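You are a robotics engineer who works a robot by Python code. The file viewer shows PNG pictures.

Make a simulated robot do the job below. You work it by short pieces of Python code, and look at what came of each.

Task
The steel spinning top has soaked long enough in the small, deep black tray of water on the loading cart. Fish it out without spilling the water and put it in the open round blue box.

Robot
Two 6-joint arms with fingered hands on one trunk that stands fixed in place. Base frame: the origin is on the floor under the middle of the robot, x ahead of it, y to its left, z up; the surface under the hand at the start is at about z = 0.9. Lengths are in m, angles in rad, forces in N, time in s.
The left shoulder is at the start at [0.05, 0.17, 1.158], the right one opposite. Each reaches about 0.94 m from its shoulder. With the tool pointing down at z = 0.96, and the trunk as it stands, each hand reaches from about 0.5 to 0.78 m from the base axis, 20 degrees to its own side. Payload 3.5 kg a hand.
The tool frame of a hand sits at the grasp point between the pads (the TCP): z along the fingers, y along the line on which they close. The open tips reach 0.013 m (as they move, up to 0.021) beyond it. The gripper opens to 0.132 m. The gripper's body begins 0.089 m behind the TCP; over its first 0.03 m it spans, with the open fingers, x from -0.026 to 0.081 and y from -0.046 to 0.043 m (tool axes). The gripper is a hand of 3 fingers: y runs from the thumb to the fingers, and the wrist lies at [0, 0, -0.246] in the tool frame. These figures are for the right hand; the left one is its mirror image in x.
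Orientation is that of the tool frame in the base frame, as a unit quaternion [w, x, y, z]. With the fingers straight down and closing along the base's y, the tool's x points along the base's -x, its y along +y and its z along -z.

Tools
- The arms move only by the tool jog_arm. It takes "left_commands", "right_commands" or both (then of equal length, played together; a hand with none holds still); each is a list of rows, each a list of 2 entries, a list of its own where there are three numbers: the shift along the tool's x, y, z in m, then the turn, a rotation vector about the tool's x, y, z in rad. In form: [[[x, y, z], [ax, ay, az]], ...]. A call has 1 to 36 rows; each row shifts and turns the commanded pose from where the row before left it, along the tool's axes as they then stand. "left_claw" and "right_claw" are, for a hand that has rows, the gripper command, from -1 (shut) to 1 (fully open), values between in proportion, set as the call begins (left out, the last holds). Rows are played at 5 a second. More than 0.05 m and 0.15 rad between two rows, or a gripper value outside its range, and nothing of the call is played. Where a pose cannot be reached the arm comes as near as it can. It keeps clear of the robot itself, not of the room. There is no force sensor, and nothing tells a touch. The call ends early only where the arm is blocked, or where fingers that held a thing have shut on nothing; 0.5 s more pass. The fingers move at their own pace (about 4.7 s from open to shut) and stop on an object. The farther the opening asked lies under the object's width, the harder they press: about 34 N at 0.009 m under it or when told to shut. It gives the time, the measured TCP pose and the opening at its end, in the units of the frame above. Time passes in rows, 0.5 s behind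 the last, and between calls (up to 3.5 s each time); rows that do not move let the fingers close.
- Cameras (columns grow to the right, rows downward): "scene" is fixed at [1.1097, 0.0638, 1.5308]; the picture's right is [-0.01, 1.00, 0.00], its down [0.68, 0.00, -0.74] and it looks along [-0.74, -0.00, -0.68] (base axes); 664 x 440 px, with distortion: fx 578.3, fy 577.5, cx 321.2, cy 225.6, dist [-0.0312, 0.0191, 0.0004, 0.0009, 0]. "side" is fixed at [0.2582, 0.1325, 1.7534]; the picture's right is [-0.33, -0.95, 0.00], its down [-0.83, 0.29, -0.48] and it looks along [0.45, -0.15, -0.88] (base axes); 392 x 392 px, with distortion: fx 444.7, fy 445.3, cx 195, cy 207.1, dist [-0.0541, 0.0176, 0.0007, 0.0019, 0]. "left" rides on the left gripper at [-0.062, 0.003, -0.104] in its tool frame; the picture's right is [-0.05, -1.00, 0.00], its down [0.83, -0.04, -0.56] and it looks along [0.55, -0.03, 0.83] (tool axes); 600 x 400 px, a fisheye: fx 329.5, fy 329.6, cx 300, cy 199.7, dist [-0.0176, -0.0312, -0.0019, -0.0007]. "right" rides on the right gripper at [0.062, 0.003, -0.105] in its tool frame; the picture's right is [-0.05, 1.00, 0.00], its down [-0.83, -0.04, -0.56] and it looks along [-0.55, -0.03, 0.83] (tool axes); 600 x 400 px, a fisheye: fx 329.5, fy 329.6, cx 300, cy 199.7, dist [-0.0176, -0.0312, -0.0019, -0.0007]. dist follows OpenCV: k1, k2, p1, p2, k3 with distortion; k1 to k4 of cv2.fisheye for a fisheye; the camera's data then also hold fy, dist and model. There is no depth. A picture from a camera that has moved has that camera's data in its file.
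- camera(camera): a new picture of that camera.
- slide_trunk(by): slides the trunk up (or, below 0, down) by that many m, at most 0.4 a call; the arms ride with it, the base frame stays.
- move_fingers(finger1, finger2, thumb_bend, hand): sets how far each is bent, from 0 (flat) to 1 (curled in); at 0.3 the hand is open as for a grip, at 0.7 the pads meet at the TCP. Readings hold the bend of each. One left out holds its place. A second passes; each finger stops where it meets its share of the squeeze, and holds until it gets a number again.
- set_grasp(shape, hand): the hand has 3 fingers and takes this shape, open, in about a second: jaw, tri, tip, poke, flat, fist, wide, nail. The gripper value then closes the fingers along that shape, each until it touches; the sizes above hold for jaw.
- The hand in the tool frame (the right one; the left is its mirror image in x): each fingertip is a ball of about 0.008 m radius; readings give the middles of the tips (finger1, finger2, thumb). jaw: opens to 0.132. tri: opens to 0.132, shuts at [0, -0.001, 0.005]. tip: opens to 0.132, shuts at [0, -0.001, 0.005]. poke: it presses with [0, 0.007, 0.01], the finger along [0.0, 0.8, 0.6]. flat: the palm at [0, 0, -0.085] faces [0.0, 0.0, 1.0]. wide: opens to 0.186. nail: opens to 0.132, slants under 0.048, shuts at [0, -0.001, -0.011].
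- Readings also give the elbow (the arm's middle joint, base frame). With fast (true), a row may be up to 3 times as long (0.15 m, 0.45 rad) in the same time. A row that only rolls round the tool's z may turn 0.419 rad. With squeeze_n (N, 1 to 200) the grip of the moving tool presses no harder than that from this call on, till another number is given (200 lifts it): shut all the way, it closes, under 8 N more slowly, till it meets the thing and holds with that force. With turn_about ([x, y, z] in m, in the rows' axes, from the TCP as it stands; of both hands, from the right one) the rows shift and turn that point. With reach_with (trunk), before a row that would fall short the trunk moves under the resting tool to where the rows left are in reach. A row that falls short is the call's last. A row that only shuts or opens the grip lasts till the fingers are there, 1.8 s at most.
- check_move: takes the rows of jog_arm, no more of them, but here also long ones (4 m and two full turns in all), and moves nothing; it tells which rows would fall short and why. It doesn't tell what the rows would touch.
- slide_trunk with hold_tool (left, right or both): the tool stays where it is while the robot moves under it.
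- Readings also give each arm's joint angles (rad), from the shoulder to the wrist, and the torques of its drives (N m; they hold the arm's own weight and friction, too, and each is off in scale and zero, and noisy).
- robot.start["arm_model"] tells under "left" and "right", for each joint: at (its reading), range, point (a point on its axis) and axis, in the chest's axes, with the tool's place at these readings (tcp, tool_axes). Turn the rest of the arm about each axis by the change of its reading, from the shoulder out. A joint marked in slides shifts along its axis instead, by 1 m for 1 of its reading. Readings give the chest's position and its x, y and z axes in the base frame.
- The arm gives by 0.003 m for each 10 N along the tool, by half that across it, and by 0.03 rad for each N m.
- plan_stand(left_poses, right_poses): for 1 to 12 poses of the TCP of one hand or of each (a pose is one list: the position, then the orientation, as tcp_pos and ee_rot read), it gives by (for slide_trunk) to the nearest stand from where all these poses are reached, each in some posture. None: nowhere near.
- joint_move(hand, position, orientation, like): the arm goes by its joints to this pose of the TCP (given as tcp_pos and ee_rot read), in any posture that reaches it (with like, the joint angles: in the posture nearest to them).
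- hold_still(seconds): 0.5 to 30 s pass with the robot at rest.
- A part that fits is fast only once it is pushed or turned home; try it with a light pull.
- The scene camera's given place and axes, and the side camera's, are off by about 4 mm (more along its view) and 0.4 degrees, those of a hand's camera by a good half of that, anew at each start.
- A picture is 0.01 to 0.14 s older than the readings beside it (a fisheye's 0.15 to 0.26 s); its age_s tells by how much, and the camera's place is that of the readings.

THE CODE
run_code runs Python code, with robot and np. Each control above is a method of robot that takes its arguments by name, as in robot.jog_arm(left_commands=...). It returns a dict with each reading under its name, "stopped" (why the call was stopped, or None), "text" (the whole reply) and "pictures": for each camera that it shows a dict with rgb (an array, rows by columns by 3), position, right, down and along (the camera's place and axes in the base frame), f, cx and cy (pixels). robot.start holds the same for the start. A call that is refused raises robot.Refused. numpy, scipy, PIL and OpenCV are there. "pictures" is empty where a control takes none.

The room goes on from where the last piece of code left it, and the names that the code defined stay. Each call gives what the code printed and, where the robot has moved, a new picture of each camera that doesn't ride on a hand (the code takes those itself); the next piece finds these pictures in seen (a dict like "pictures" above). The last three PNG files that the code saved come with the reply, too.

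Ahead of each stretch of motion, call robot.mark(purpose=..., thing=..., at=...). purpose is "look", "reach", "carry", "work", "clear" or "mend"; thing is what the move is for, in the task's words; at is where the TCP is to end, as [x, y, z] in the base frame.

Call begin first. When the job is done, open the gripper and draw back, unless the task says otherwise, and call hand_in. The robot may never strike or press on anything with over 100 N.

Request:
begin()

```text
The code runs in /workdir/runs/start0.
time: 0.0
left_tcp_pos: [0.562, 0.2959, 1.0943]
left_ee_rot: [0.0, 0.0, 1.0, 0.0]
left_finger_gap: 0.132
left_shape: jaw
left_bend: [0.3, 0.3, 0.3]
left_fingertips: [[-0.0125, 0.0735, 0.0048], [0.0125, 0.0745, 0.0052], [-0.0003, -0.0748, 0.0044]]
left_joint angles: [0.241, 1.906, 0.0, 0.138, 0.0, -1.906, 1.33]
left_joint torques: [-0.18, 14.92, -0.23, 7.17, 0.03, -0.05, 0.05]
left_elbow: [0.4669, 0.2738, 1.3103]
right_tcp_pos: [0.619, -0.1394, 1.1705]
right_ee_rot: [-0.001, -0.001, 1.0, 0.0]
right_finger_gap: 0.1319
right_shape: jaw
right_bend: [0.3, 0.3, 0.3]
right_fingertips: [[0.0124, 0.0737, 0.0051], [-0.0124, 0.0741, 0.0048], [0.0004, -0.0755, 0.005]]
right_joint angles: [-0.052, 1.998, 0.0, 0.206, 0.0, -1.998, -1.518]
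right_joint torques: [0.04, 13.83, 0.01, 10.67, 0.05, -0.1, -0.06]
right_elbow: [0.528, -0.145, 1.3787]
trunk travel left (down, up): [-0.643, 0.067]
chest position: [-0.0001, 0.0008, 1.1566]
chest axes: [[1.0, 0.0, -0.0002], [0.0, 1.0, -0.0002], [0.0002, 0.0002, 1.0]]
at 0 s; pictures: scene, side
```

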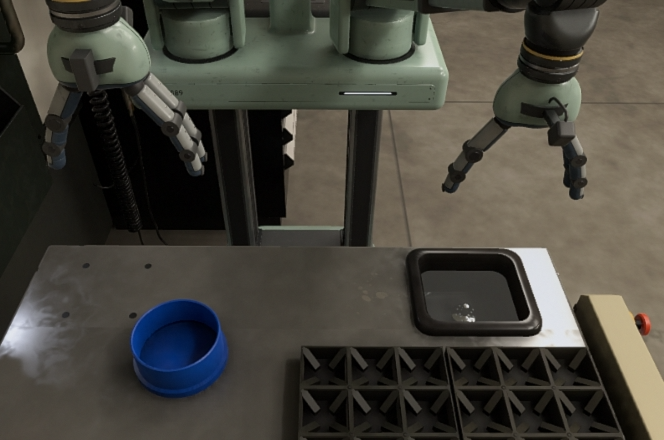

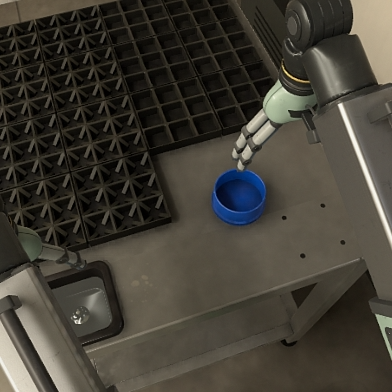

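```python
from PIL import Image
import cv2
S=robot.start
print(S.keys())
P=S['pictures']
for k,v in P.items(): print(k,{a:b for a,b in v.items() if a!='rgb'})
def crop(p,box,s,name):
    im=Image.fromarray(p['rgb']).crop(box)
    im=im.resize((im.width*s,im.height*s),Image.BICUBIC); im.save(name)
crop(P['scene'],(390,230,560,350),6,'a.png')
crop(P['side'],(30,250,140,360),8,'b.png')
L=robot.camera(camera='left')['pictures']['left']
print({a:b for a,b in L.items() if a!='rgb'})
crop(L,(0,0,600,400),2,'c.png')
print(S['arm_model'])
```

```text
dict_keys(['stopped', 'text', 'time', 'left_tcp_pos', 'left_ee_rot', 'left_finger_gap', 'left_shape', 'left_bend', 'left_fingertips', 'left_joint angles', 'left_joint torques', 'left_elbow', 'right_tcp_pos', 'right_ee_rot', 'right_finger_gap', 'right_shape', 'right_bend', 'right_fingertips', 'right_joint angles', 'right_joint torques', 'right_elbow', 'trunk travel left (down, up)', 'chest position', 'chest axes', 'pictures', 'arm_model'])
scene {'position': array([1.1097, 0.0638, 1.5308]), 'right': array([-0.0064,  1.    ,  0.    ]), 'down': array([ 0.676 ,  0.0043, -0.7369]), 'along': array([-0.7368, -0.0047, -0.676 ]), 'f': 578.3, 'cx': 321.2, 'cy': 225.6, 'fy': 577.5, 'dist': array([-0.0312,  0.0191,  0.0004,  0.0009,  0.    ]), 'model': 'radial', 'age_s': 0.045}
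right {'position': array([ 0.5553, -0.1362,  1.2758]), 'right': array([ 5.340e-02,  9.985e-01, -6.000e-04]), 'down': array([ 0.8302, -0.044 ,  0.5557]), 'along': array([ 0.5549, -0.0302, -0.8313]), 'f': 329.5, 'cx': 300.0, 'cy': 199.7, 'fy': 329.6, 'dist': array([-0.0176, -0.0312, -0.0019, -0.0007]), 'model': 'fisheye', 'age_s': 0.205}
left {'position': array([0.6245, 0.2982, 1.1995]), 'right': array([ 0.0518, -0.9986,  0.    ]), 'down': array([-0.8306, -0.043 ,  0.5551]), 'along': array([-0.5544, -0.0288, -0.8317]), 'f': 329.5, 'cx': 300.0, 'cy': 199.7, 'fy': 329.6, 'dist': array([-0.0176, -0.0312, -0.0019, -0.0007]), 'model': 'fisheye', 'age_s': 0.225}
side {'position': array([0.2582, 0.1325, 1.7534]), 'right': array([-0.3251, -0.9457,  0.    ]), 'down': array([-0.8316,  0.2859, -0.4762]), 'along': array([ 0.4503, -0.1548, -0.8793]), 'f': 444.7, 'cx': 195.0, 'cy': 207.1, 'fy': 445.3, 'dist': array([-0.0541,  0.0176,  0.0007,  0.0019,  0.    ]), 'model': 'radial', 'age_s': 0.053}
{'position': array([0.6245, 0.2982, 1.1995]), 'right': array([ 0.0518, -0.9986,  0.    ]), 'down': array([-0.8306, -0.043 ,  0.5551]), 'along': array([-0.5544, -0.0288, -0.8317]), 'f': 329.5, 'cx': 300.0, 'cy': 199.7, 'fy': 329.6, 'dist': array([-0.0176, -0.0312, -0.0019, -0.0007]), 'model': 'fisheye', 'age_s': 0.225}
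{'left': {'at': [0.24068, 1.90538, 0.00017, 0.13823, 0.0, -1.9052, 1.33012], 'range': [[-1.8675, 1.8675], [0.66323, 2.40855], [0.0, 0.0], [0.0, 0.27925], [-2.86234, 2.86234], [-2.00713, 2.00713], [-3.00197, 3.00197]], 'point': [[0.0498, 0.1698, -0.1293], [0.0498, 0.1698, 0.0007], [0.3249, 0.2373, 0.0993], [0.4701, 0.2729, 0.1513], [0.4701, 0.2729, 0.1513], [0.5618, 0.2954, 0.1842], [0.5618, 0.2954, 0.1192]], 'axis': [[-0.0002, -0.0002, 1.0], [0.2383, -0.9712, -0.0001], [0.0, 0.0, 0.0], [0.9173, 0.225, 0.3286], [-0.9173, -0.225, -0.3286], [0.2383, -0.9712, -0.0002], [-0.0003, -0.0002, 1.0]], 'slides': [False, False, False, True, False, False, False], 'tcp': [0.5619, 0.2955, -0.0622], 'tool_axes': [[-1.0, 0.0, -0.0003], [0.0, 1.0, 0.0002], [0.0003, 0.0002, -1.0]]}, 'right': {'at': [-0.05288, 1.9991, 0.0, 0.20543, 0.0, -1.99893, -1.51791], 'range': [[-1.8675, 1.8675], [0.66323, 2.40855], [0.0, 0.0], [0.0, 0.27925], [-2.86234, 2.86234], [-2.00713, 2.00713], [-3.00197, 3.00197]], 'point': [[0.0498, -0.1702, -0.1293], [0.0498, -0.1702, 0.0007], [0.3222, -0.1558, 0.1254], [0.5271, -0.145, 0.2191], [0.5271, -0.145, 0.2191], [0.6179, -0.1402, 0.2606], [0.6179, -0.1402, 0.1956]], 'axis': [[0.0002, 0.0002, -1.0], [0.0528, -0.9986, -0.0002], [0.0, 0.0, 0.0], [0.9083, 0.048, 0.4156], [0.9083, 0.048, 0.4156], [0.0528, -0.9986, -0.0002], [0.0004, 0.0002, -1.0]], 'slides': [False, False, False, True, False, False, False], 'tcp': [0.618, -0.1402, 0.0143], 'tool_axes': [[-1.0, 0.0, -0.0004], [0.0, 1.0, 0.0002], [0.0004, 0.0002, -1.0]]}}
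at 0 s; pictures: a.png, b.png, c.png
```

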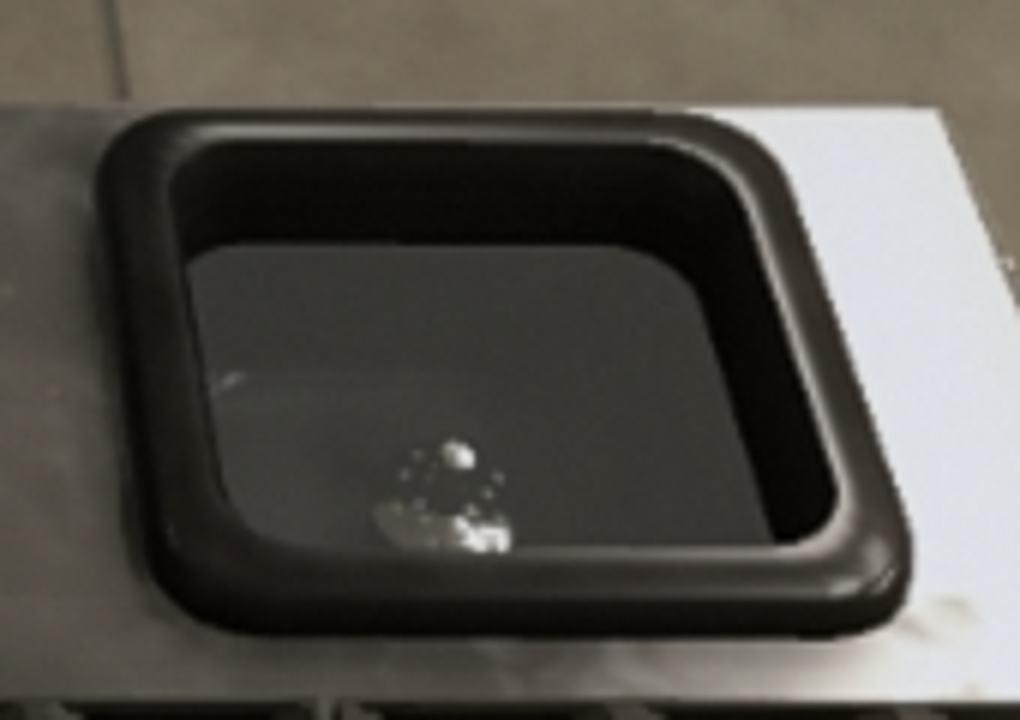

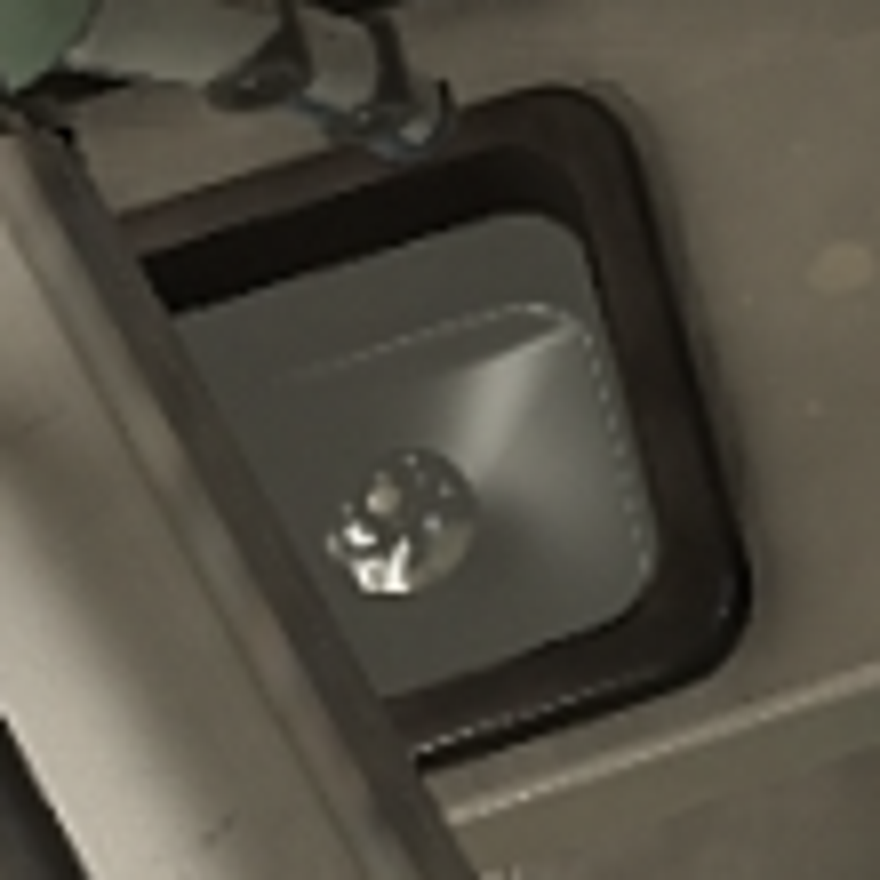

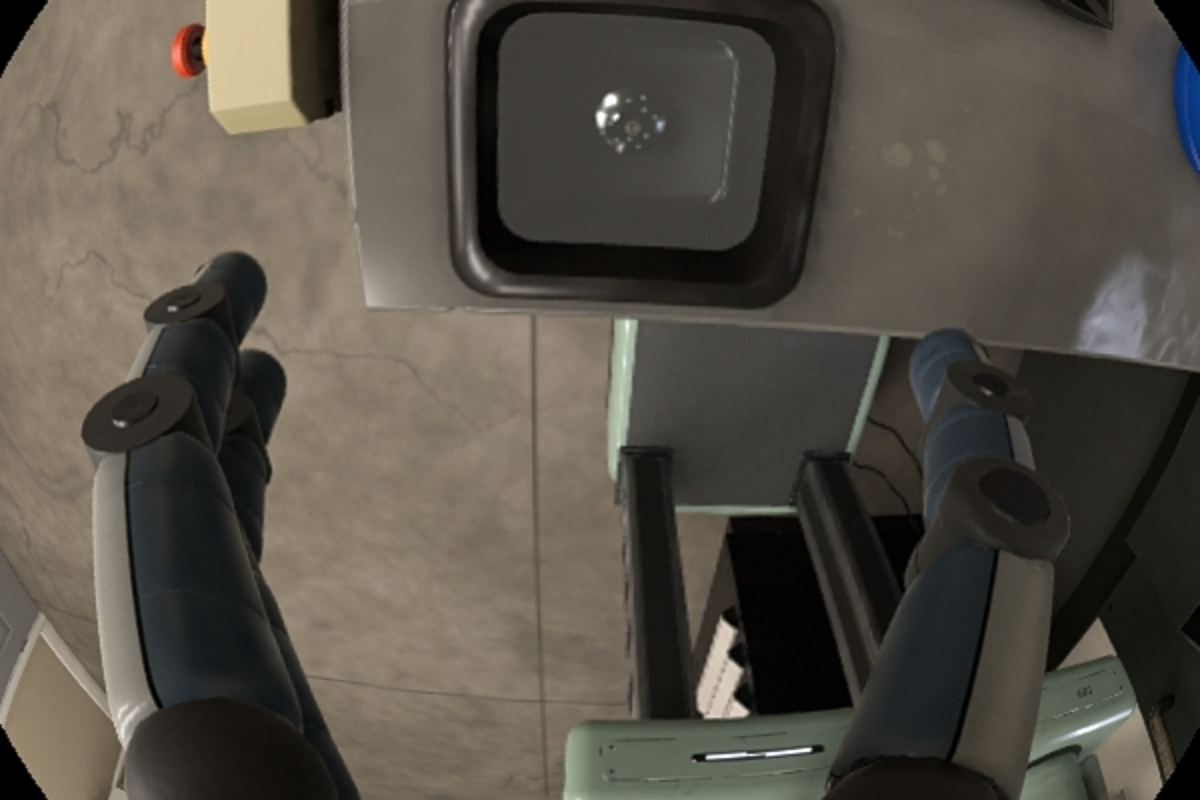

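```python
def crop(p,box,s,name,gain=1,gam=1):
    a=p['rgb'].astype(float)/255
    a=np.clip(a**gam*gain,0,1)
    im=Image.fromarray((a*255).astype(np.uint8)).crop(box)
    im=im.resize((im.width*s,im.height*s),Image.BICUBIC); 
    if name: im.save(name)
    return im
R=robot.camera(camera='right')['pictures']['right']
crop(R,(0,0,600,400),2,'c.png')
i1=crop(L,(290,36,340,86),12,None,1,0.7)
i2=crop(P['scene'],(444,292,484,332),15,None,1,0.7)
i3=crop(P['side'],(65,300,95,330),20,None,1,0.7)
W=Image.new('RGB',(1800,600)); W.paste(i1,(0,0));W.paste(i2,(600,0));W.paste(i3,(1200,0));W.save('a.png')
crop(L,(210,0,430,165),5,'b.png',1,0.6)
```

```text
at 0 s; pictures: c.png, a.png, b.png
```

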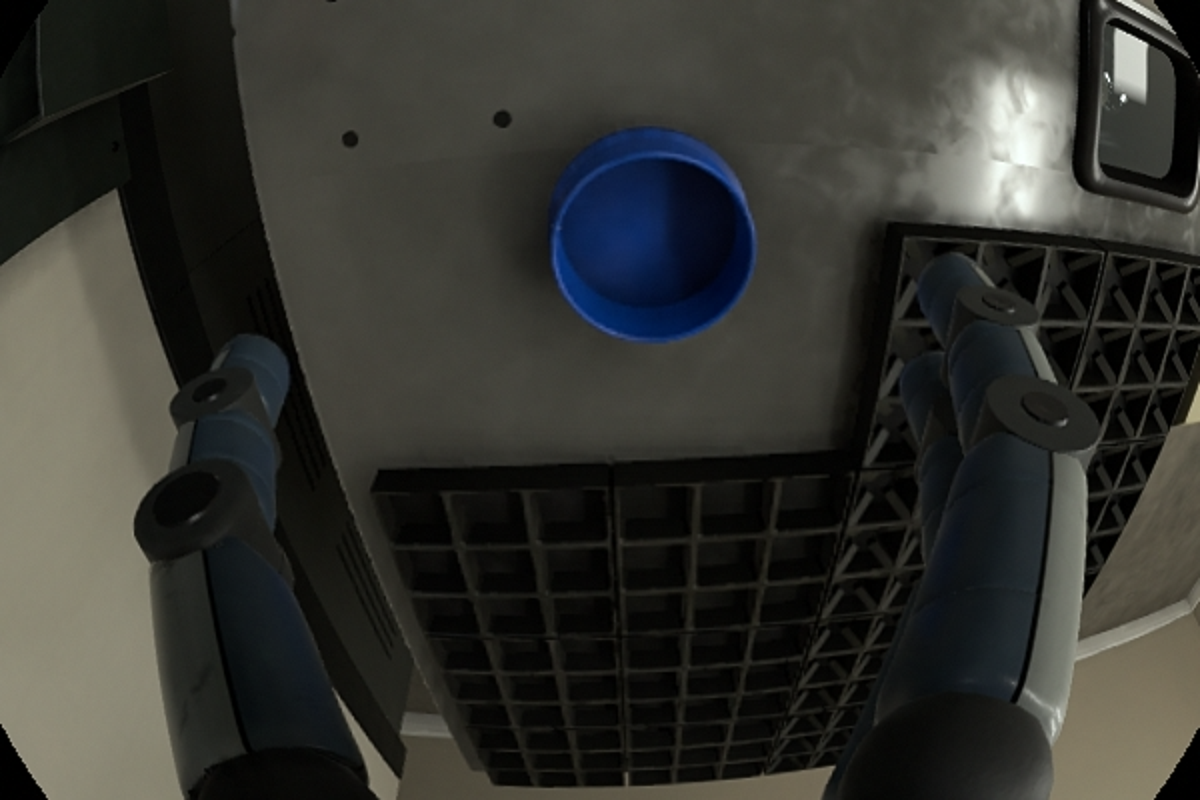

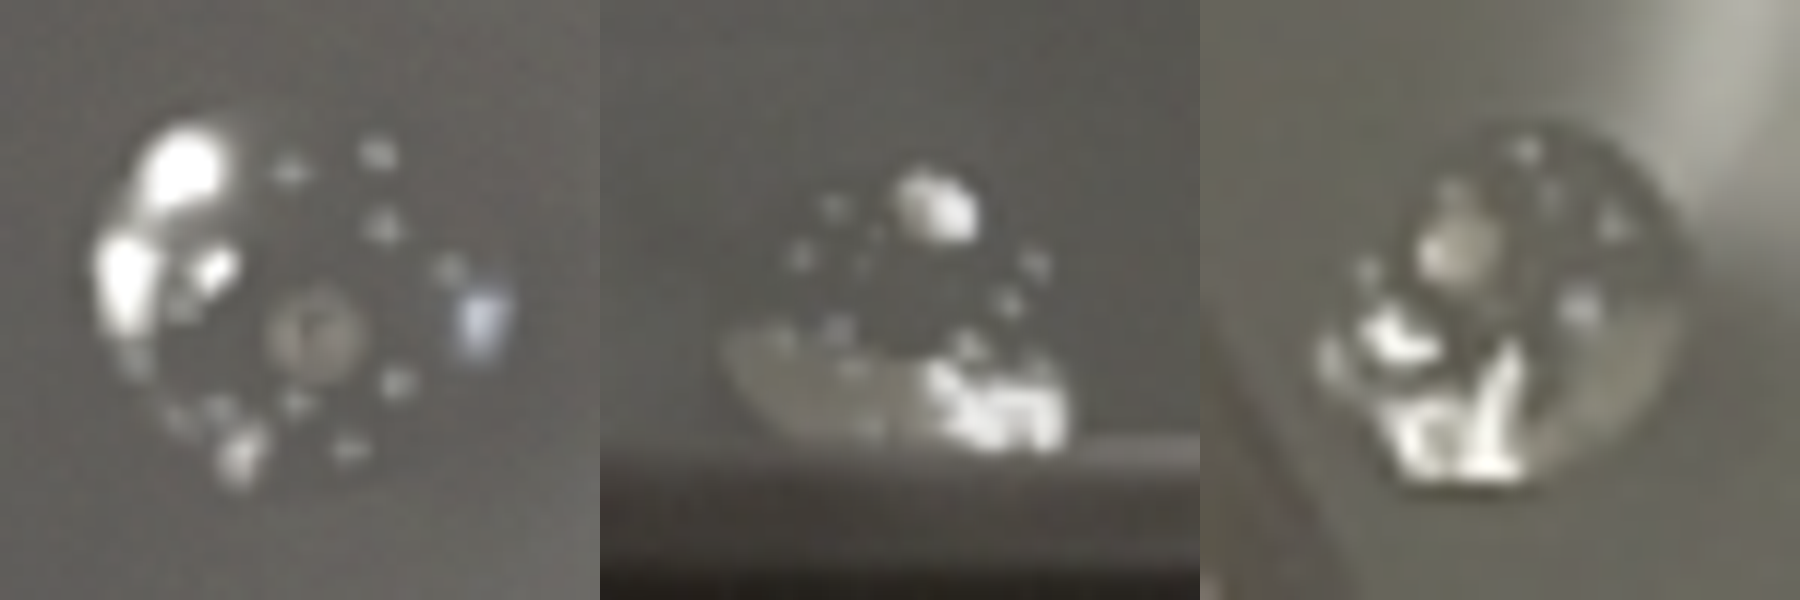

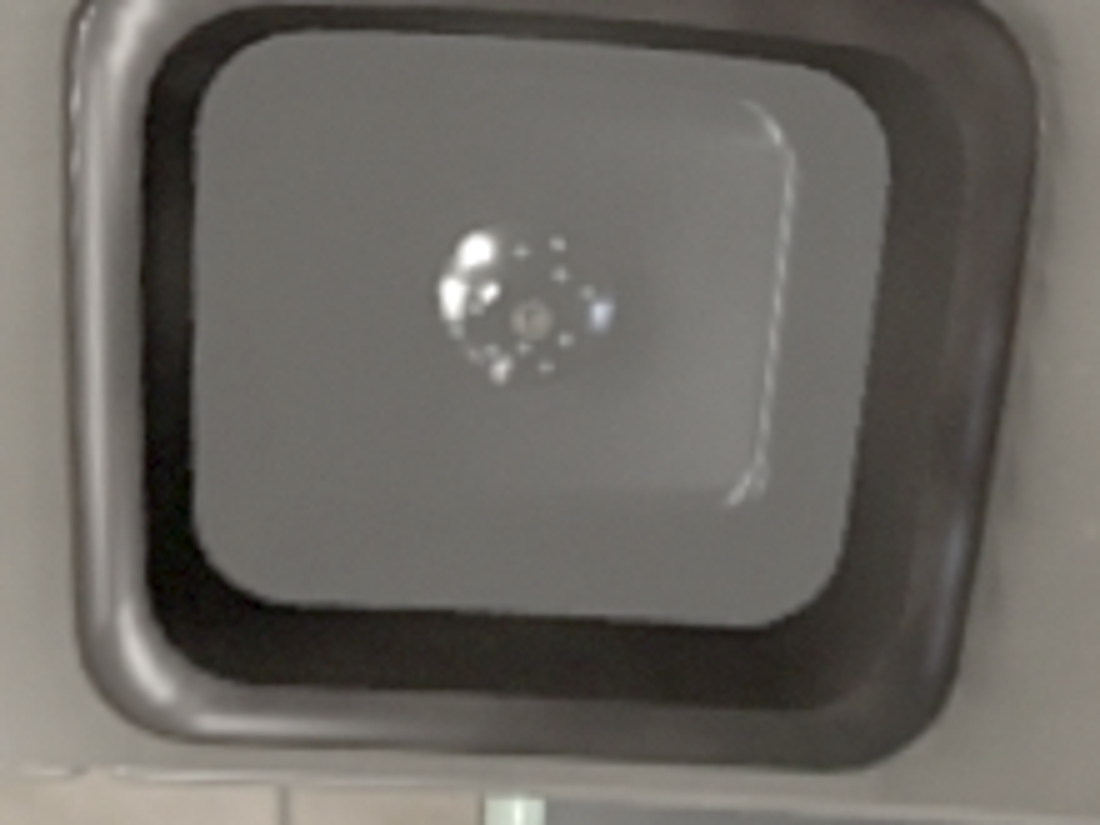

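```python
from scipy.spatial.transform import Rotation as Rot
from scipy.optimize import least_squares
def K(p): return np.array([[p['f'],0,p['cx']],[0,p['fy'],p['cy']],[0,0,1.]])
def ax(p): return np.array([p['right'],p['down'],p['along']])
def ray(p,u,v):
    pt=np.array([[[u,v]]],float)
    if p['model']=='fisheye': n=cv2.fisheye.undistortPoints(pt,K(p),np.array(p['dist'],float))[0,0]
    else: n=cv2.undistortPoints(pt,K(p),np.array(p['dist'],float))[0,0]
    d=ax(p).T@np.array([n[0],n[1],1]); return d/np.linalg.norm(d)
def proj(p,X):
    X=np.atleast_2d(np.array(X,float)); c=((X-p['position'])@ax(p).T).reshape(-1,1,3)
    if p['model']=='fisheye': uv=cv2.fisheye.projectPoints(c,np.zeros(3),np.zeros(3),K(p),np.array(p['dist'],float))[0]
    else: uv=cv2.projectPoints(c,np.zeros(3),np.zeros(3),K(p),np.array(p['dist'],float))[0]
    return uv.reshape(-1,2)
def onz(p,u,v,z):
    d=ray(p,u,v); return p['position']+d*(z-p['position'][2])/d[2]
def tri(obs):
    A=np.zeros((3,3));b=np.zeros(3)
    for p,u,v in obs:
        d=ray(p,u,v);M=np.eye(3)-np.outer(d,d);A+=M;b+=M@p['position']
    X=np.linalg.solve(A,b)
    return X.round(4),[(proj(p,X)[0]-[u,v]).round(1) for p,u,v in obs]
SC,SD=P['scene'],P['side']
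np.set_printoptions(suppress=True,precision=4)
print('stem top',tri([(L,290+316/12-.5,36+337/12-.5),(SC,444+335/15-.5,292+203/15-.5),(SD,65+258/20-.5,300+248/20-.5)]))
print('body',tri([(L,290+302/12-.5,36+298/12-.5),(SC,444+295/15-.5,292+340/15-.5),(SD,65+305/20-.5,300+300/20-.5)]))
print('cart corner',tri([(L,183,153.5),(SC,390+938/6-.5,230+109/6-.5)]))
print('hole',tri([(R,251,59.5),(SC,132.5,315),(SD,284,217.5)]))
print('hole',tri([(R,175,69.5),(SC,65.5,315),(SD,322.5,204.5)]))
i1=crop(SC,(120,290,240,410),7,None,1,0.7)
i2=crop(SD,(200,160,280,240),10,None,1,0.7)
W=Image.new('RGB',(1640,840)); W.paste(i1,(0,0));W.paste(i2,(840,0));W.save('a.png')
crop(R,(520,0,600,120),8,'b.png',1,0.7)
crop(SC,(390,230,560,350),6,'c.png',1,0.5)
```

```text
stem top (array([0.563 , 0.2776, 0.868 ]), [array([1.5, 4.1]), array([3. , 1.8]), array([ 0.9, -1. ])])
body (array([0.5631, 0.2775, 0.8469]), [array([1.8, 3.7]), array([3.2, 1.8]), array([ 0.9, -0.9])])
cart corner (array([0.4811, 0.4065, 0.9101]), [array([2.9, 0.6]), array([2.2, 0.1])])
hole (array([ 0.6104, -0.1951,  0.9018]), [array([-0.4, -1.4]), array([3.3, 1. ]), array([ 1.6, -1.6])])
hole (array([ 0.6113, -0.2883,  0.9019]), [array([-0.5, -0.4]), array([3.4, 1. ]), array([ 1.6, -1.2])])
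at 0 s; pictures: a.png, b.png, c.png
```

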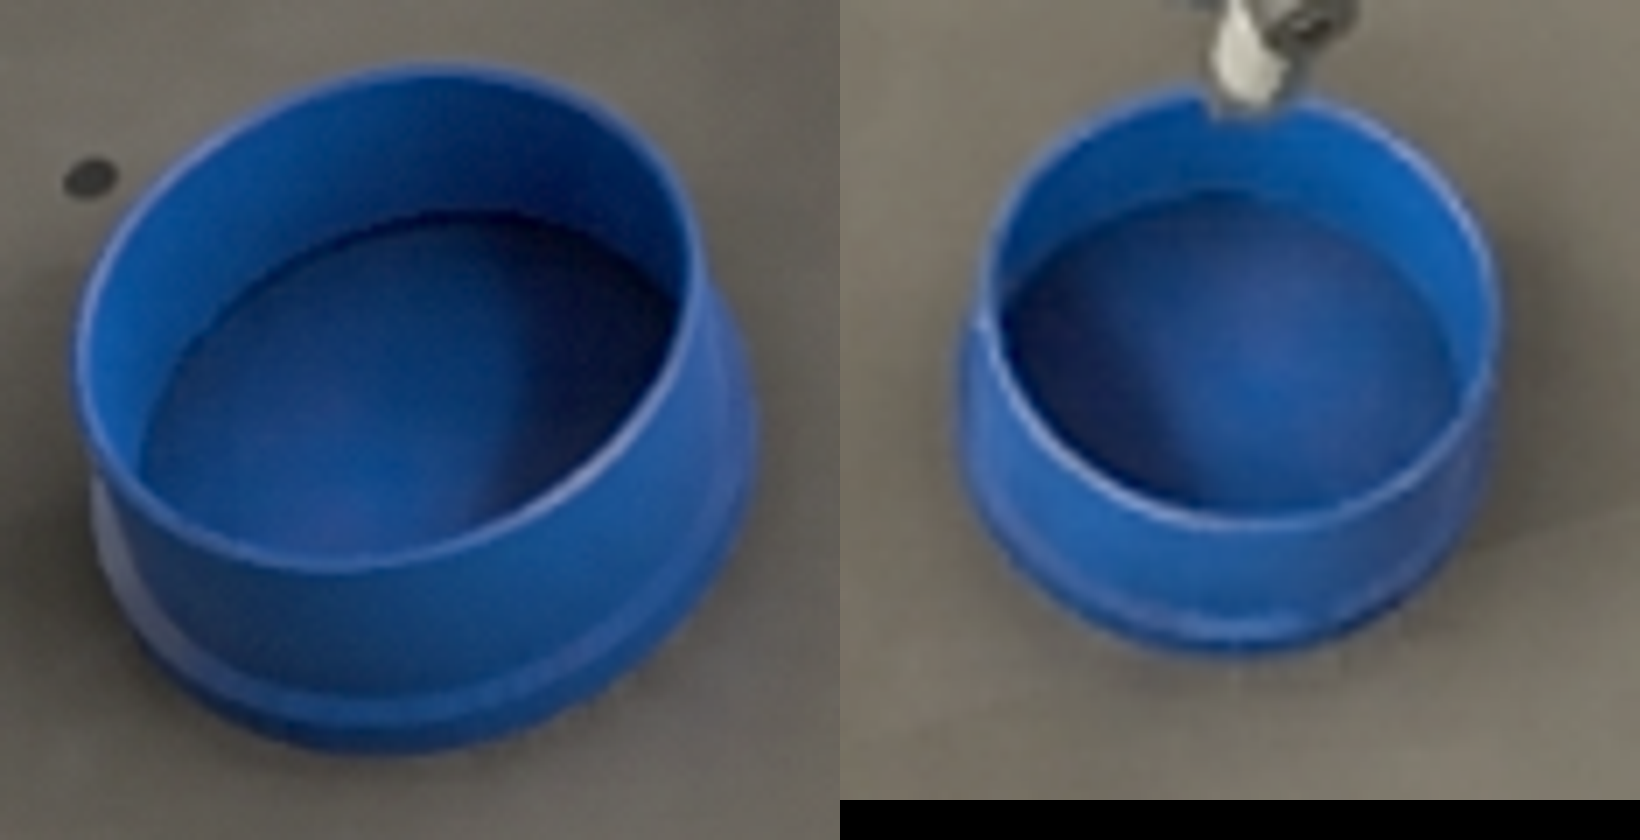

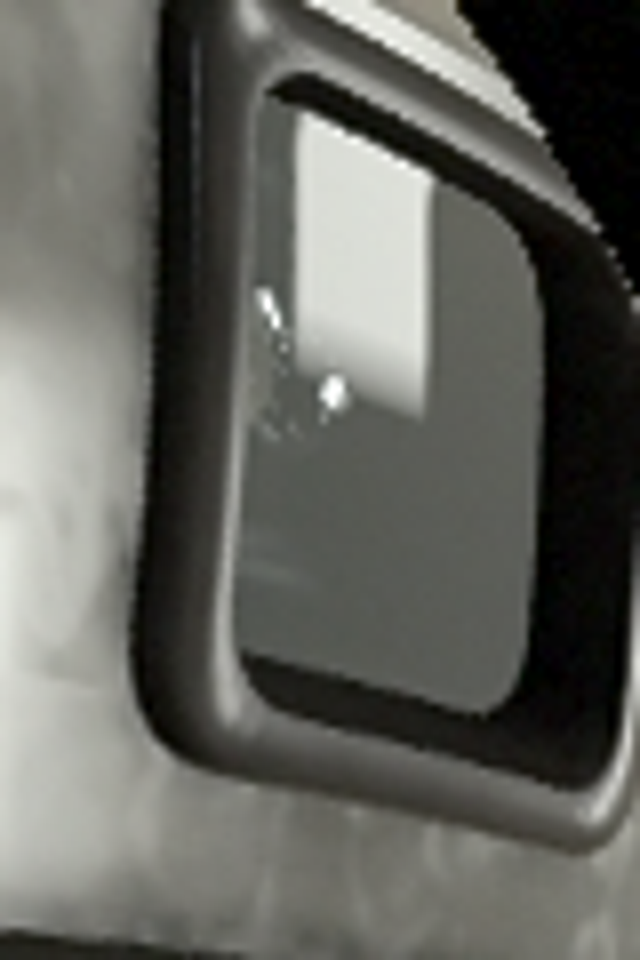

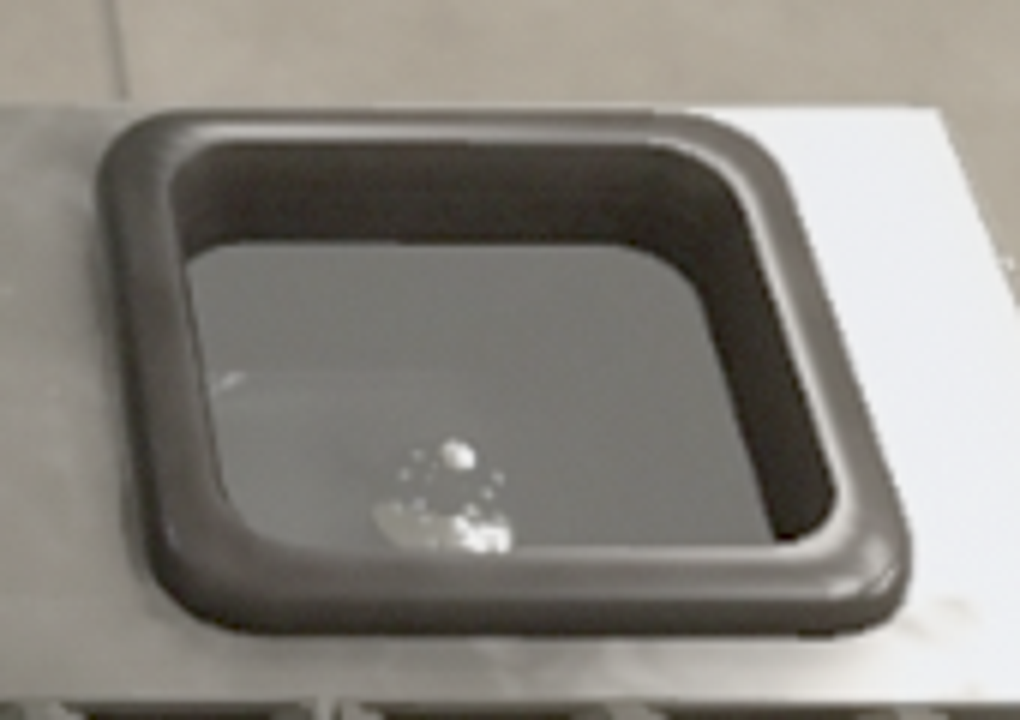

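```python
def px(box,s,pts): return [(box[0]+u/s-.5,box[1]+v/s-.5) for u,v in pts]
cams={'L':L,'R':R,'SC':SC,'SD':SD}
pts={
'stem':{'L':(290+316/12-.5,36+337/12-.5),'SC':(444+335/15-.5,292+203/15-.5),'SD':(65+258/20-.5,300+248/20-.5),'R':(520+333/8-.5,395/8-.5)},
}
def blob(p,u,v,r=6):
    g=p['rgb'].astype(float).mean(2); u=int(round(u));v=int(round(v))
    w=g[v-r:v+r+1,u-r:u+r+1]; m=np.clip(np.median(np.r_[w[0],w[-1],w[:,0],w[:,-1]])-w-6,0,None)
    yy,xx=np.mgrid[-r:r+1,-r:r+1]; return (u+(m*xx).sum()/m.sum(),v+(m*yy).sum()/m.sum())
pts['h1']={'R':blob(R,251,59.5,7),'SC':blob(SC,132.5,315,5),'SD':blob(SD,284,217.5)}
pts['h2']={'R':blob(R,175,69.5,7),'SC':blob(SC,65.5,315),'SD':blob(SD,322.5,204.5)}
pts['h3']={'SC':blob(SC,148,266),'SD':blob(SD,303,255.5)}
pts['h4']={'SC':blob(SC,86,266),'SD':blob(SD,342.5,242)}
pts['cc']={'L':(182.7,153.3),'SC':(390+938/6-.5,230+109/6-.5)}
print(pts)
water={'L':px((210,0),5,[(195,150),(193,300),(194,500),(215,570),(300,603),(500,612),(740,626),(820,600),(850,500),(872,330),(888,170),(865,95),(780,65),(600,45),(400,31),(300,32),(225,60)]),
'SC':px((390,230),6,[(205,250),(250,243),(420,244),(600,244),(670,258),(705,315),(740,430),(770,530)]),
'SD':px((30,250),8,[(180,315),(330,268),(480,217),(550,218),(390,697),(500,660),(600,625),(645,595)]),
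'R':px((520,0),8,[(320,118),(420,168),(490,200),(530,240),(544,320),(540,480),(528,660),(510,705),(470,714),(360,688),(260,658)])}
rim={'L':px((210,0),5,[(143,130),(143,300),(146,560),(180,650),(260,684),(500,695),(780,710),(350,8),(200,28),(600,18),(800,40)]),
'SC':px((390,230),6,[(185,158),(240,142),(420,142),(640,144),(715,175),(760,270),(800,390),(834,495),(820,533),(700,546),(560,546),(320,546),(245,528),(215,450),(190,290)]),
'SD':px((30,250),8,[(150,258),(330,200),(480,150),(545,160),(592,270),(630,420),(658,520)]),
'R':px((520,0),8,[(310,73),(420,125),(560,205),(615,265),(633,380),(628,550),(612,740),(585,788),(450,765),(300,722),(250,695),(237,620),(245,450),(255,200)])}
boxr={'SC':px((120,290),7,[(440,68),(300,95),(170,175),(90,310),(95,430),(180,530),(330,567),(500,525),(640,415),(697,280),(660,160),(570,92)]),
'SD':px((200,160),10,[(145,300),(175,200),(260,120),(560,140),(635,220),(652,320),(610,430),(500,510),(400,527),(280,495),(185,410)]),
'R':px((0,0),2,[(555,245),(580,185),(650,155),(720,178),(753,245),(725,310),(655,340),(585,312)])}
names=list(cams)
def adj(p,d):
    q=dict(p); Rm=Rot.from_rotvec(d[3:]).as_matrix(); q['position']=p['position']+d[:3]
    for k in('right','down','along'): q[k]=Rm@p[k]
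    return q
def sd(X,m):
    cx,cy,z,a,b,r,th=m; c,s=np.cos(th),np.sin(th); x=c*(X[0]-cx)+s*(X[1]-cy); y=-s*(X[0]-cx)+c*(X[1]-cy)
    q=np.array([abs(x)-a+r,abs(y)-b+r]); return np.linalg.norm(np.maximum(q,0))+min(q.max(),0)-r
pn=list(pts)
x0=np.r_[np.zeros(24),np.concatenate([tri([(cams[c],*uv) for c,uv in pts[k].items()])[0] for k in pn]),[.56,.28,.88,.06,.06,.015,0],[.56,.28,.91,.066,.066,.015,0],[.66,-.12,.95,.05],0.9]
def unpack(x):
    C={n:adj(cams[n],x[6*i:6*i+6]) for i,n in enumerate(names)}
    X=x[24:24+3*len(pn)].reshape(-1,3); o=24+3*len(pn)
    return C,X,x[o:o+7],x[o+7:o+14],x[o+14:o+18],x[-1]
def res(x):
    C,X,w,rm,bx,zt=unpack(x); r=[]
    for i,n in enumerate(names):
        k=0.55 if n in 'LR' else 1
        r+=list(x[6*i:6*i+3]/(0.003*k))+list(x[6*i+3:6*i+6]/(0.005*k))
    for k,Xk in zip(pn,X):
        for c,uv in pts[k].items(): r+=list((proj(C[c],Xk)[0]-uv)/0.5)
        if k!='stem': r.append((Xk[2]-zt)/0.0005)
    for D,m in((water,w),(rim,rm)):
        for c,l in D.items():
            for uv in l: r.append(sd(onz(C[c],*uv,m[2]),m)/(0.001 if D is water else 0.002))
    for c,l in boxr.items():
        for uv in l: r.append((np.linalg.norm(onz(C[c],*uv,bx[2])[:2]-bx[:2])-bx[3])/0.001)
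    return np.array(r)
sol=least_squares(res,x0,x_scale=0.003)
C,X,w,rm,bx,zt=unpack(sol.x)
print(sol.cost,len(sol.fun)); print(sol.x[:24].reshape(4,6)); print(dict(zip(pn,X))); print('water',w,'\nrim',rm,'\nbox',bx,zt)
print('body',tri([(C['L'],290+302/12-.5,36+298/12-.5),(C['SC'],444+295/15-.5,292+340/15-.5),(C['SD'],65+305/20-.5,300+300/20-.5)]))
print(np.round(sol.fun,1))
```

```text
{'stem': {'L': (315.8333333333333, 63.58333333333333), 'SC': (465.8333333333333, 305.03333333333336), 'SD': (77.4, 311.9), 'R': (561.125, 48.875)}, 'h1': {'R': (np.float64(250.7285092491839), np.float64(59.17138193688792)), 'SC': (np.float64(132.5609624222763), np.float64(315.16680183833466)), 'SD': (np.float64(283.1248780487805), np.float64(216.86065040650408))}, 'h2': {'R': (np.float64(174.66258278145696), np.float64(69.13377483443709)), 'SC': (np.float64(65.46185397867104), np.float64(314.44462674323216)), 'SD': (np.float64(322.34150537634406), np.float64(205.1316129032258))}, 'h3': {'SC': (np.float64(147.65377665341526), np.float64(265.7152150343332)), 'SD': (np.float64(302.2378787878788), np.float64(255.36848484848485))}, 'h4': {'SC': (np.float64(85.7445109780439), np.float64(265.10350727117196)), 'SD': (np.float64(342.32174909299215), np.float64(241.9282031697537))}, 'cc': {'L': (182.7, 153.3), 'SC': (545.8333333333334, 247.66666666666666)}}
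38.22922992092393 183
[[-0.0007 -0.0009 -0.0017 -0.0004  0.0004  0.    ]
 [ 0.0005  0.001   0.0018  0.003  -0.0016 -0.001 ]
 [ 0.0006  0.0017 -0.0014  0.0035 -0.0038 -0.0026]
 [-0.0001 -0.0021  0.0012 -0.0003 -0.003  -0.0002]]
{'stem': array([0.5664, 0.2783, 0.8679]), 'h1': array([ 0.6134, -0.1936,  0.9   ]), 'h2': array([ 0.6128, -0.2873,  0.8999]), 'h3': array([ 0.5195, -0.1938,  0.8999]), 'h4': array([ 0.5192, -0.2872,  0.8999]), 'cc': array([0.4771, 0.4124, 0.8999])}
water [0.567  0.2785 0.8833 0.0577 0.0647 0.0167 0.01  ] 
rim [0.566  0.2781 0.9122 0.0635 0.0693 0.0188 0.0064] 
box [ 0.6812 -0.1131  0.9524  0.0531] 0.8999499060480073
body (array([0.5658, 0.2783, 0.8461]), [array([0.4, 0.7]), array([0.1, 0.4]), array([-0.2, -0.1])])
[-0.4 -0.5 -1.1 -0.1  0.1  0.   0.3  0.6  1.1  1.1 -0.6 -0.4  0.2  0.6
 -0.5  0.7 -0.8 -0.5 -0.  -0.7  0.4 -0.1 -0.6 -0.   0.3  0.7  0.1  1.
 -0.9 -1.2  0.4 -0.8  0.   0.2  0.3  0.3  0.7  0.4  0.2  0.1 -0.1 -0.1
 -0.   0.1 -0.2 -0.   0.1 -0.2  0.1 -0.3 -0.1  0.1 -0.   0.2 -0.2 -0.
 -0.5 -0.1 -0.6 -0.1 -0.   0.3  0.6  0.7 -0.   0.   0.5  0.7  0.4  0.3
  0.5  0.3  0.  -0.5  0.   0.8  0.3 -0.2  0.1 -0.1 -0.6 -0.8  0.2  0.3
 -0.1 -0.6 -1.2 -1.6 -1.  -1.1 -1.9 -1.8 -2.  -0.9  1.6  1.1  2.2  1.5
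 -0.4 -1.2 -0.7  0.3  1.4  1.9  0.5  0.5  0.4  0.6 -0.3 -0.3 -0.  -0.1
 -0.1 -0.3  0.  -0.1  0.5  0.3  0.3 -0.1 -0.6  0.1  0.1  0.1  0.1 -0.4
 -0.5 -0.5  0.6  0.2 -0.1 -0.6 -0.5 -0.2 -0.5 -0.  -0.2 -0.1 -0.   0.3
  0.3 -0.6 -0.1 -0.5 -0.1  0.8  1.3  0.5  0.7 -0.6  0.2 -0.1  0.2 -0.
 -0.1 -0.6 -0.1  0.8  0.8 -0.2 -0.5  0.4  0.5  0.5  0.2 -0.4 -0.1  1.1
  1.7 -0.1 -0.7 -0.   0.7  0.4 -0.4 -0.8  0.  -0.5 -0.6 -0.2 -0.2  0.1
 -1.8]
at 0 s; pictures: none, as the robot has not moved
```

```python
def avg(cam,n=8):
    ps=[robot.camera(camera=cam)['pictures'][cam] for _ in range(n)]
    q=dict(ps[-1]); q['rgb']=np.mean([p['rgb'].astype(float) for p in ps],0); return q
def enh(p,box,s,lo,hi):
    a=np.clip((p['rgb'][box[1]:box[3],box[0]:box[2]].astype(np.float32)-lo)/(hi-lo),0,1)
    a=cv2.resize(a,None,fx=s,fy=s,interpolation=cv2.INTER_CUBIC)
    return Image.fromarray((np.clip(a,0,1)*255).astype(np.uint8))
La,SCa,SDa=avg('left'),avg('scene'),avg('side')
enh(La,(240,0,400,130),8,40,85).save('a.png')
enh(SCa,(420,280,500,330),16,35,100).save('b.png')
enh(SDa,(50,275,120,340),14,45,130).save('c.png')
```

```text
at 0 s; pictures: a.png, b.png, c.png
```

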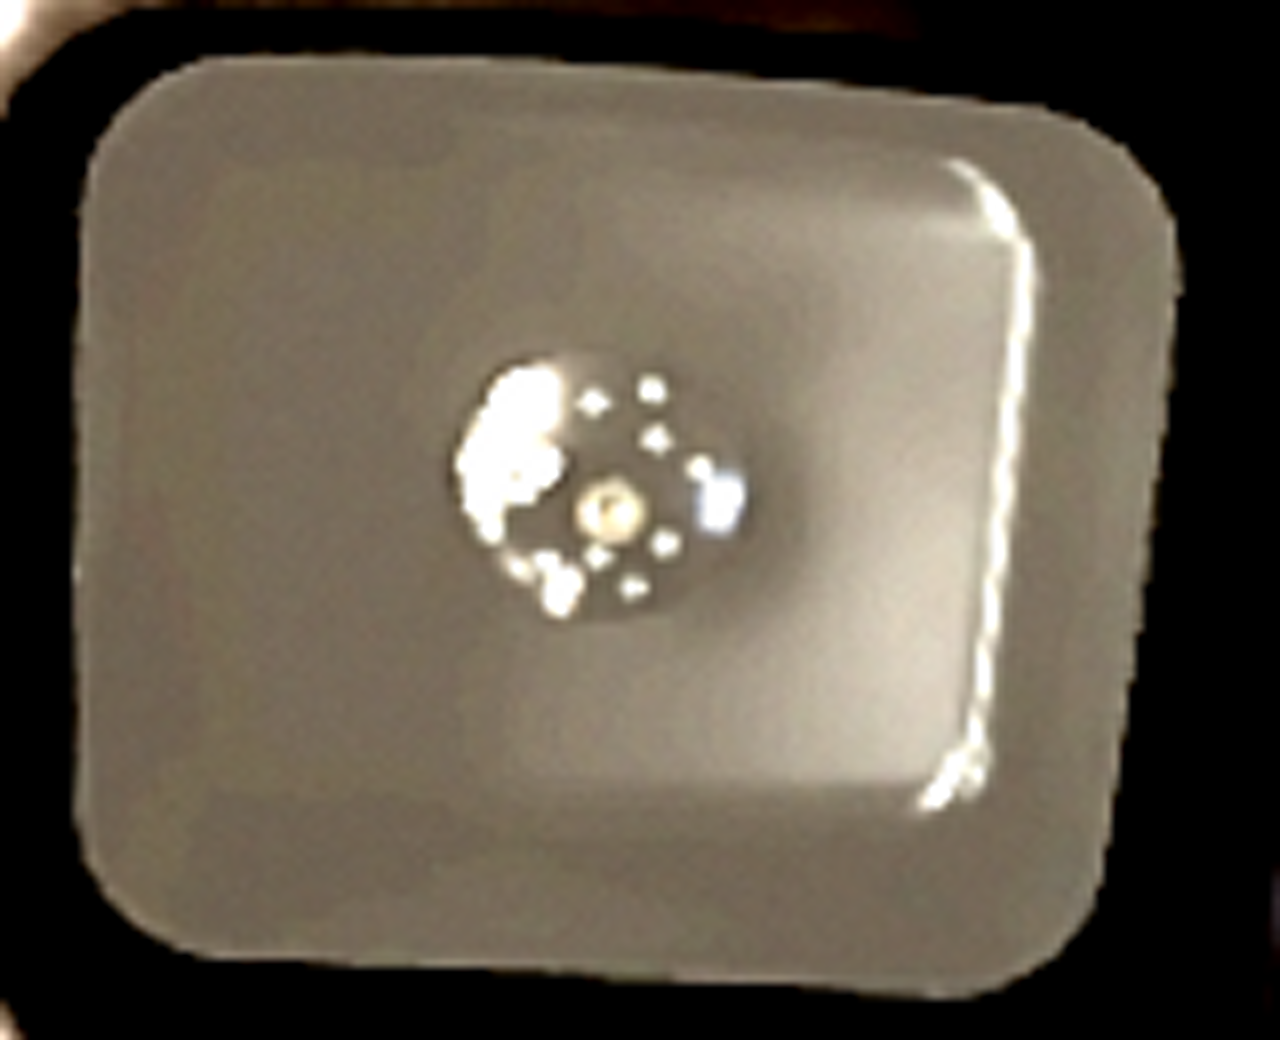

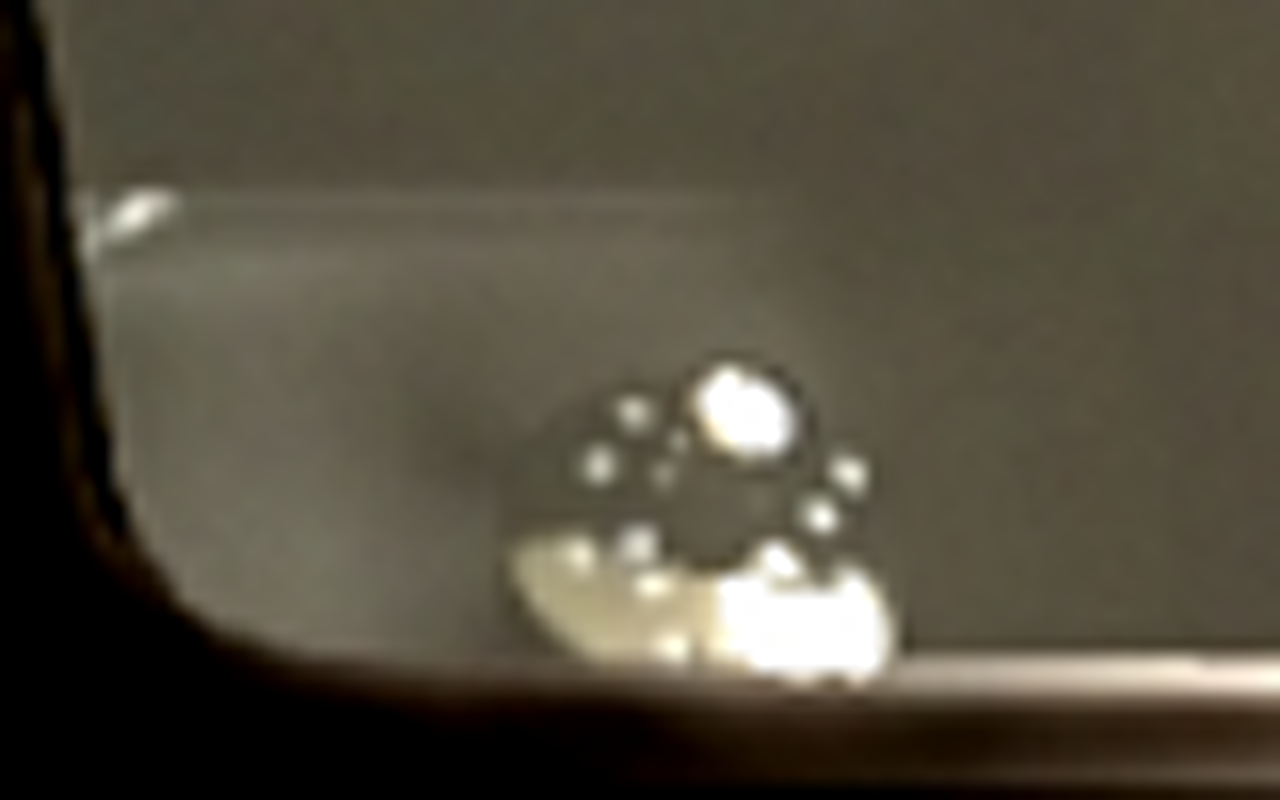

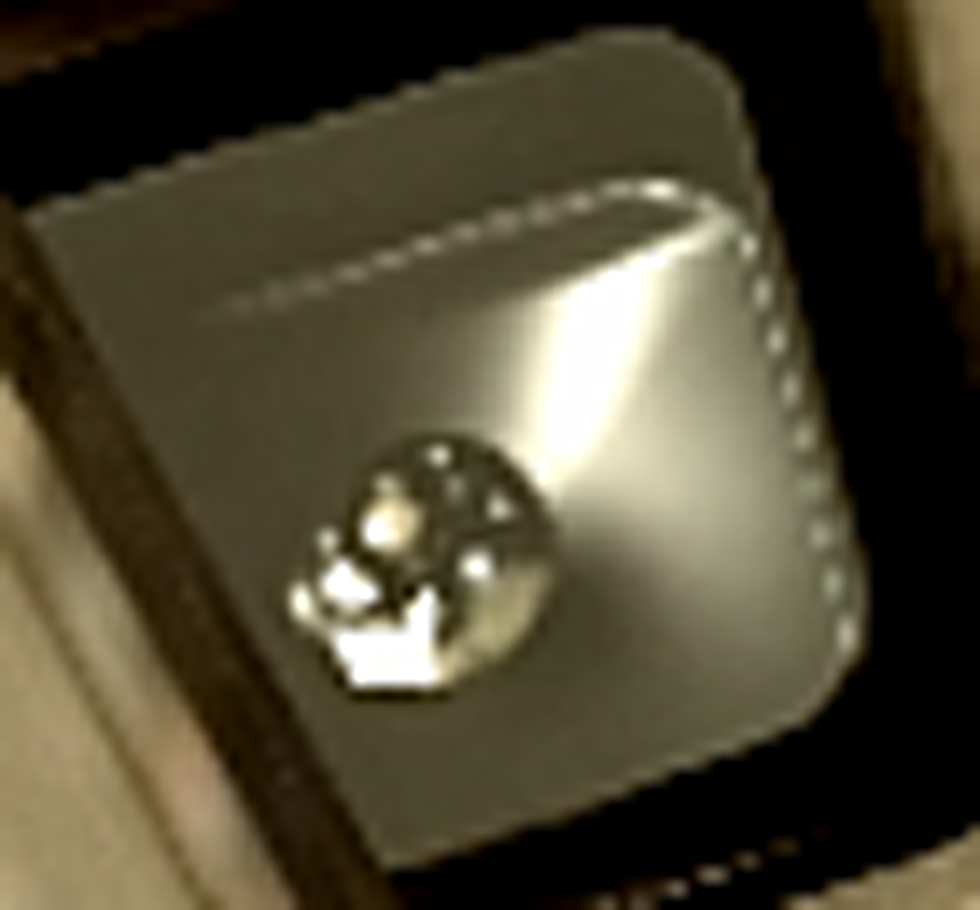

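```python
ln=px((240,0),8,[(600,785),(850,783)]); lf=px((240,0),8,[(650,190),(900,213)])
sn=px((420,280),16,[(250,262),(500,248)]); df=px((50,275),14,[(520,305),(620,262)])
lr=px((240,0),8,[(1020,300),(980,730)]); dr=px((50,275),14,[(760,290),(835,585)])
for z in (0.815,0.82,0.825,0.83,0.835,0.84):
    f=lambda c,l,i:np.round([onz(C[c],*uv,z)[i] for uv in l],4)
    print(z,f('L',ln,0),f('SC',sn,0),'|',f('L',lf,0),f('SD',df,0),'|',f('L',lr,1),f('SD',dr,1))
out={'L':px((240,0),8,[(455,470),(490,385),(570,352),(745,500),(720,565),(640,618),(560,618),(500,575),(468,525)]),
'SC':px((420,280),16,[(503,540),(530,615),(590,660),(520,460),(580,400),(893,620)]),
'SD':px((50,275),14,[(440,432),(510,460),(555,530),(540,615),(480,672),(400,692),(340,672),(293,605),(330,505),(375,455)])}
def r2(m):
    r=[]
    for c,l in out.items():
        for uv in l:
            s=np.array([1/m[3],1/m[3],1/m[4]]); o=(C[c]['position']-m[:3])*s; d=ray(C[c],*uv)*s; d/=np.linalg.norm(d)
            r.append((np.linalg.norm(np.cross(o,d))-1)*m[3])
    return r
s2=least_squares(r2,[.566,.278,.846,.018,.012],x_scale=.001); print(s2.x,np.round(s2.fun,4))
for p in ([0.681,-0.113,0.925],[0.681,-0.113,1.0],[0.675,-0.110,1.0]):
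    print(robot.plan_stand(left_poses=[[0.566,0.278,0.85,0,0,1,0],p+[0,0,1,0]])['text'])
```

```text
0.815 [0.5154 0.5185] [0.5032 0.5012] | [0.6064 0.6064] [0.6107 0.6124] | [0.2191 0.218 ] [0.2239 0.2239]
0.82 [0.5169 0.5199] [0.5074 0.5055] | [0.6066 0.6066] [0.6088 0.6105] | [0.2201 0.219 ] [0.2234 0.2234]
0.825 [0.5183 0.5212] [0.5117 0.5097] | [0.6069 0.6068] [0.6069 0.6086] | [0.2212 0.2201] [0.2229 0.2229]
0.83 [0.5197 0.5226] [0.5159 0.514 ] | [0.6071 0.607 ] [0.605  0.6067] | [0.2222 0.2211] [0.2224 0.2224]
0.835 [0.5211 0.524 ] [0.5202 0.5183] | [0.6073 0.6073] [0.6032 0.6049] | [0.2232 0.2222] [0.2219 0.2219]
0.84 [0.5225 0.5254] [0.5244 0.5225] | [0.6076 0.6075] [0.6013 0.603 ] | [0.2242 0.2232] [0.2214 0.2214]
[0.5653 0.2784 0.846  0.019  0.    ] [ 0.0009  0.0023  0.0013 -0.0001 -0.0006 -0.001  -0.0008 -0.0013 -0.0006
 -0.0007 -0.0005 -0.0016 -0.0001  0.0015 -0.0007  0.0007  0.0003  0.0011
  0.0012  0.0004  0.0003  0.0002  0.0004 -0.0021 -0.0006]
by: None
by: None
by: None
at 0 s; pictures: scene, side
```

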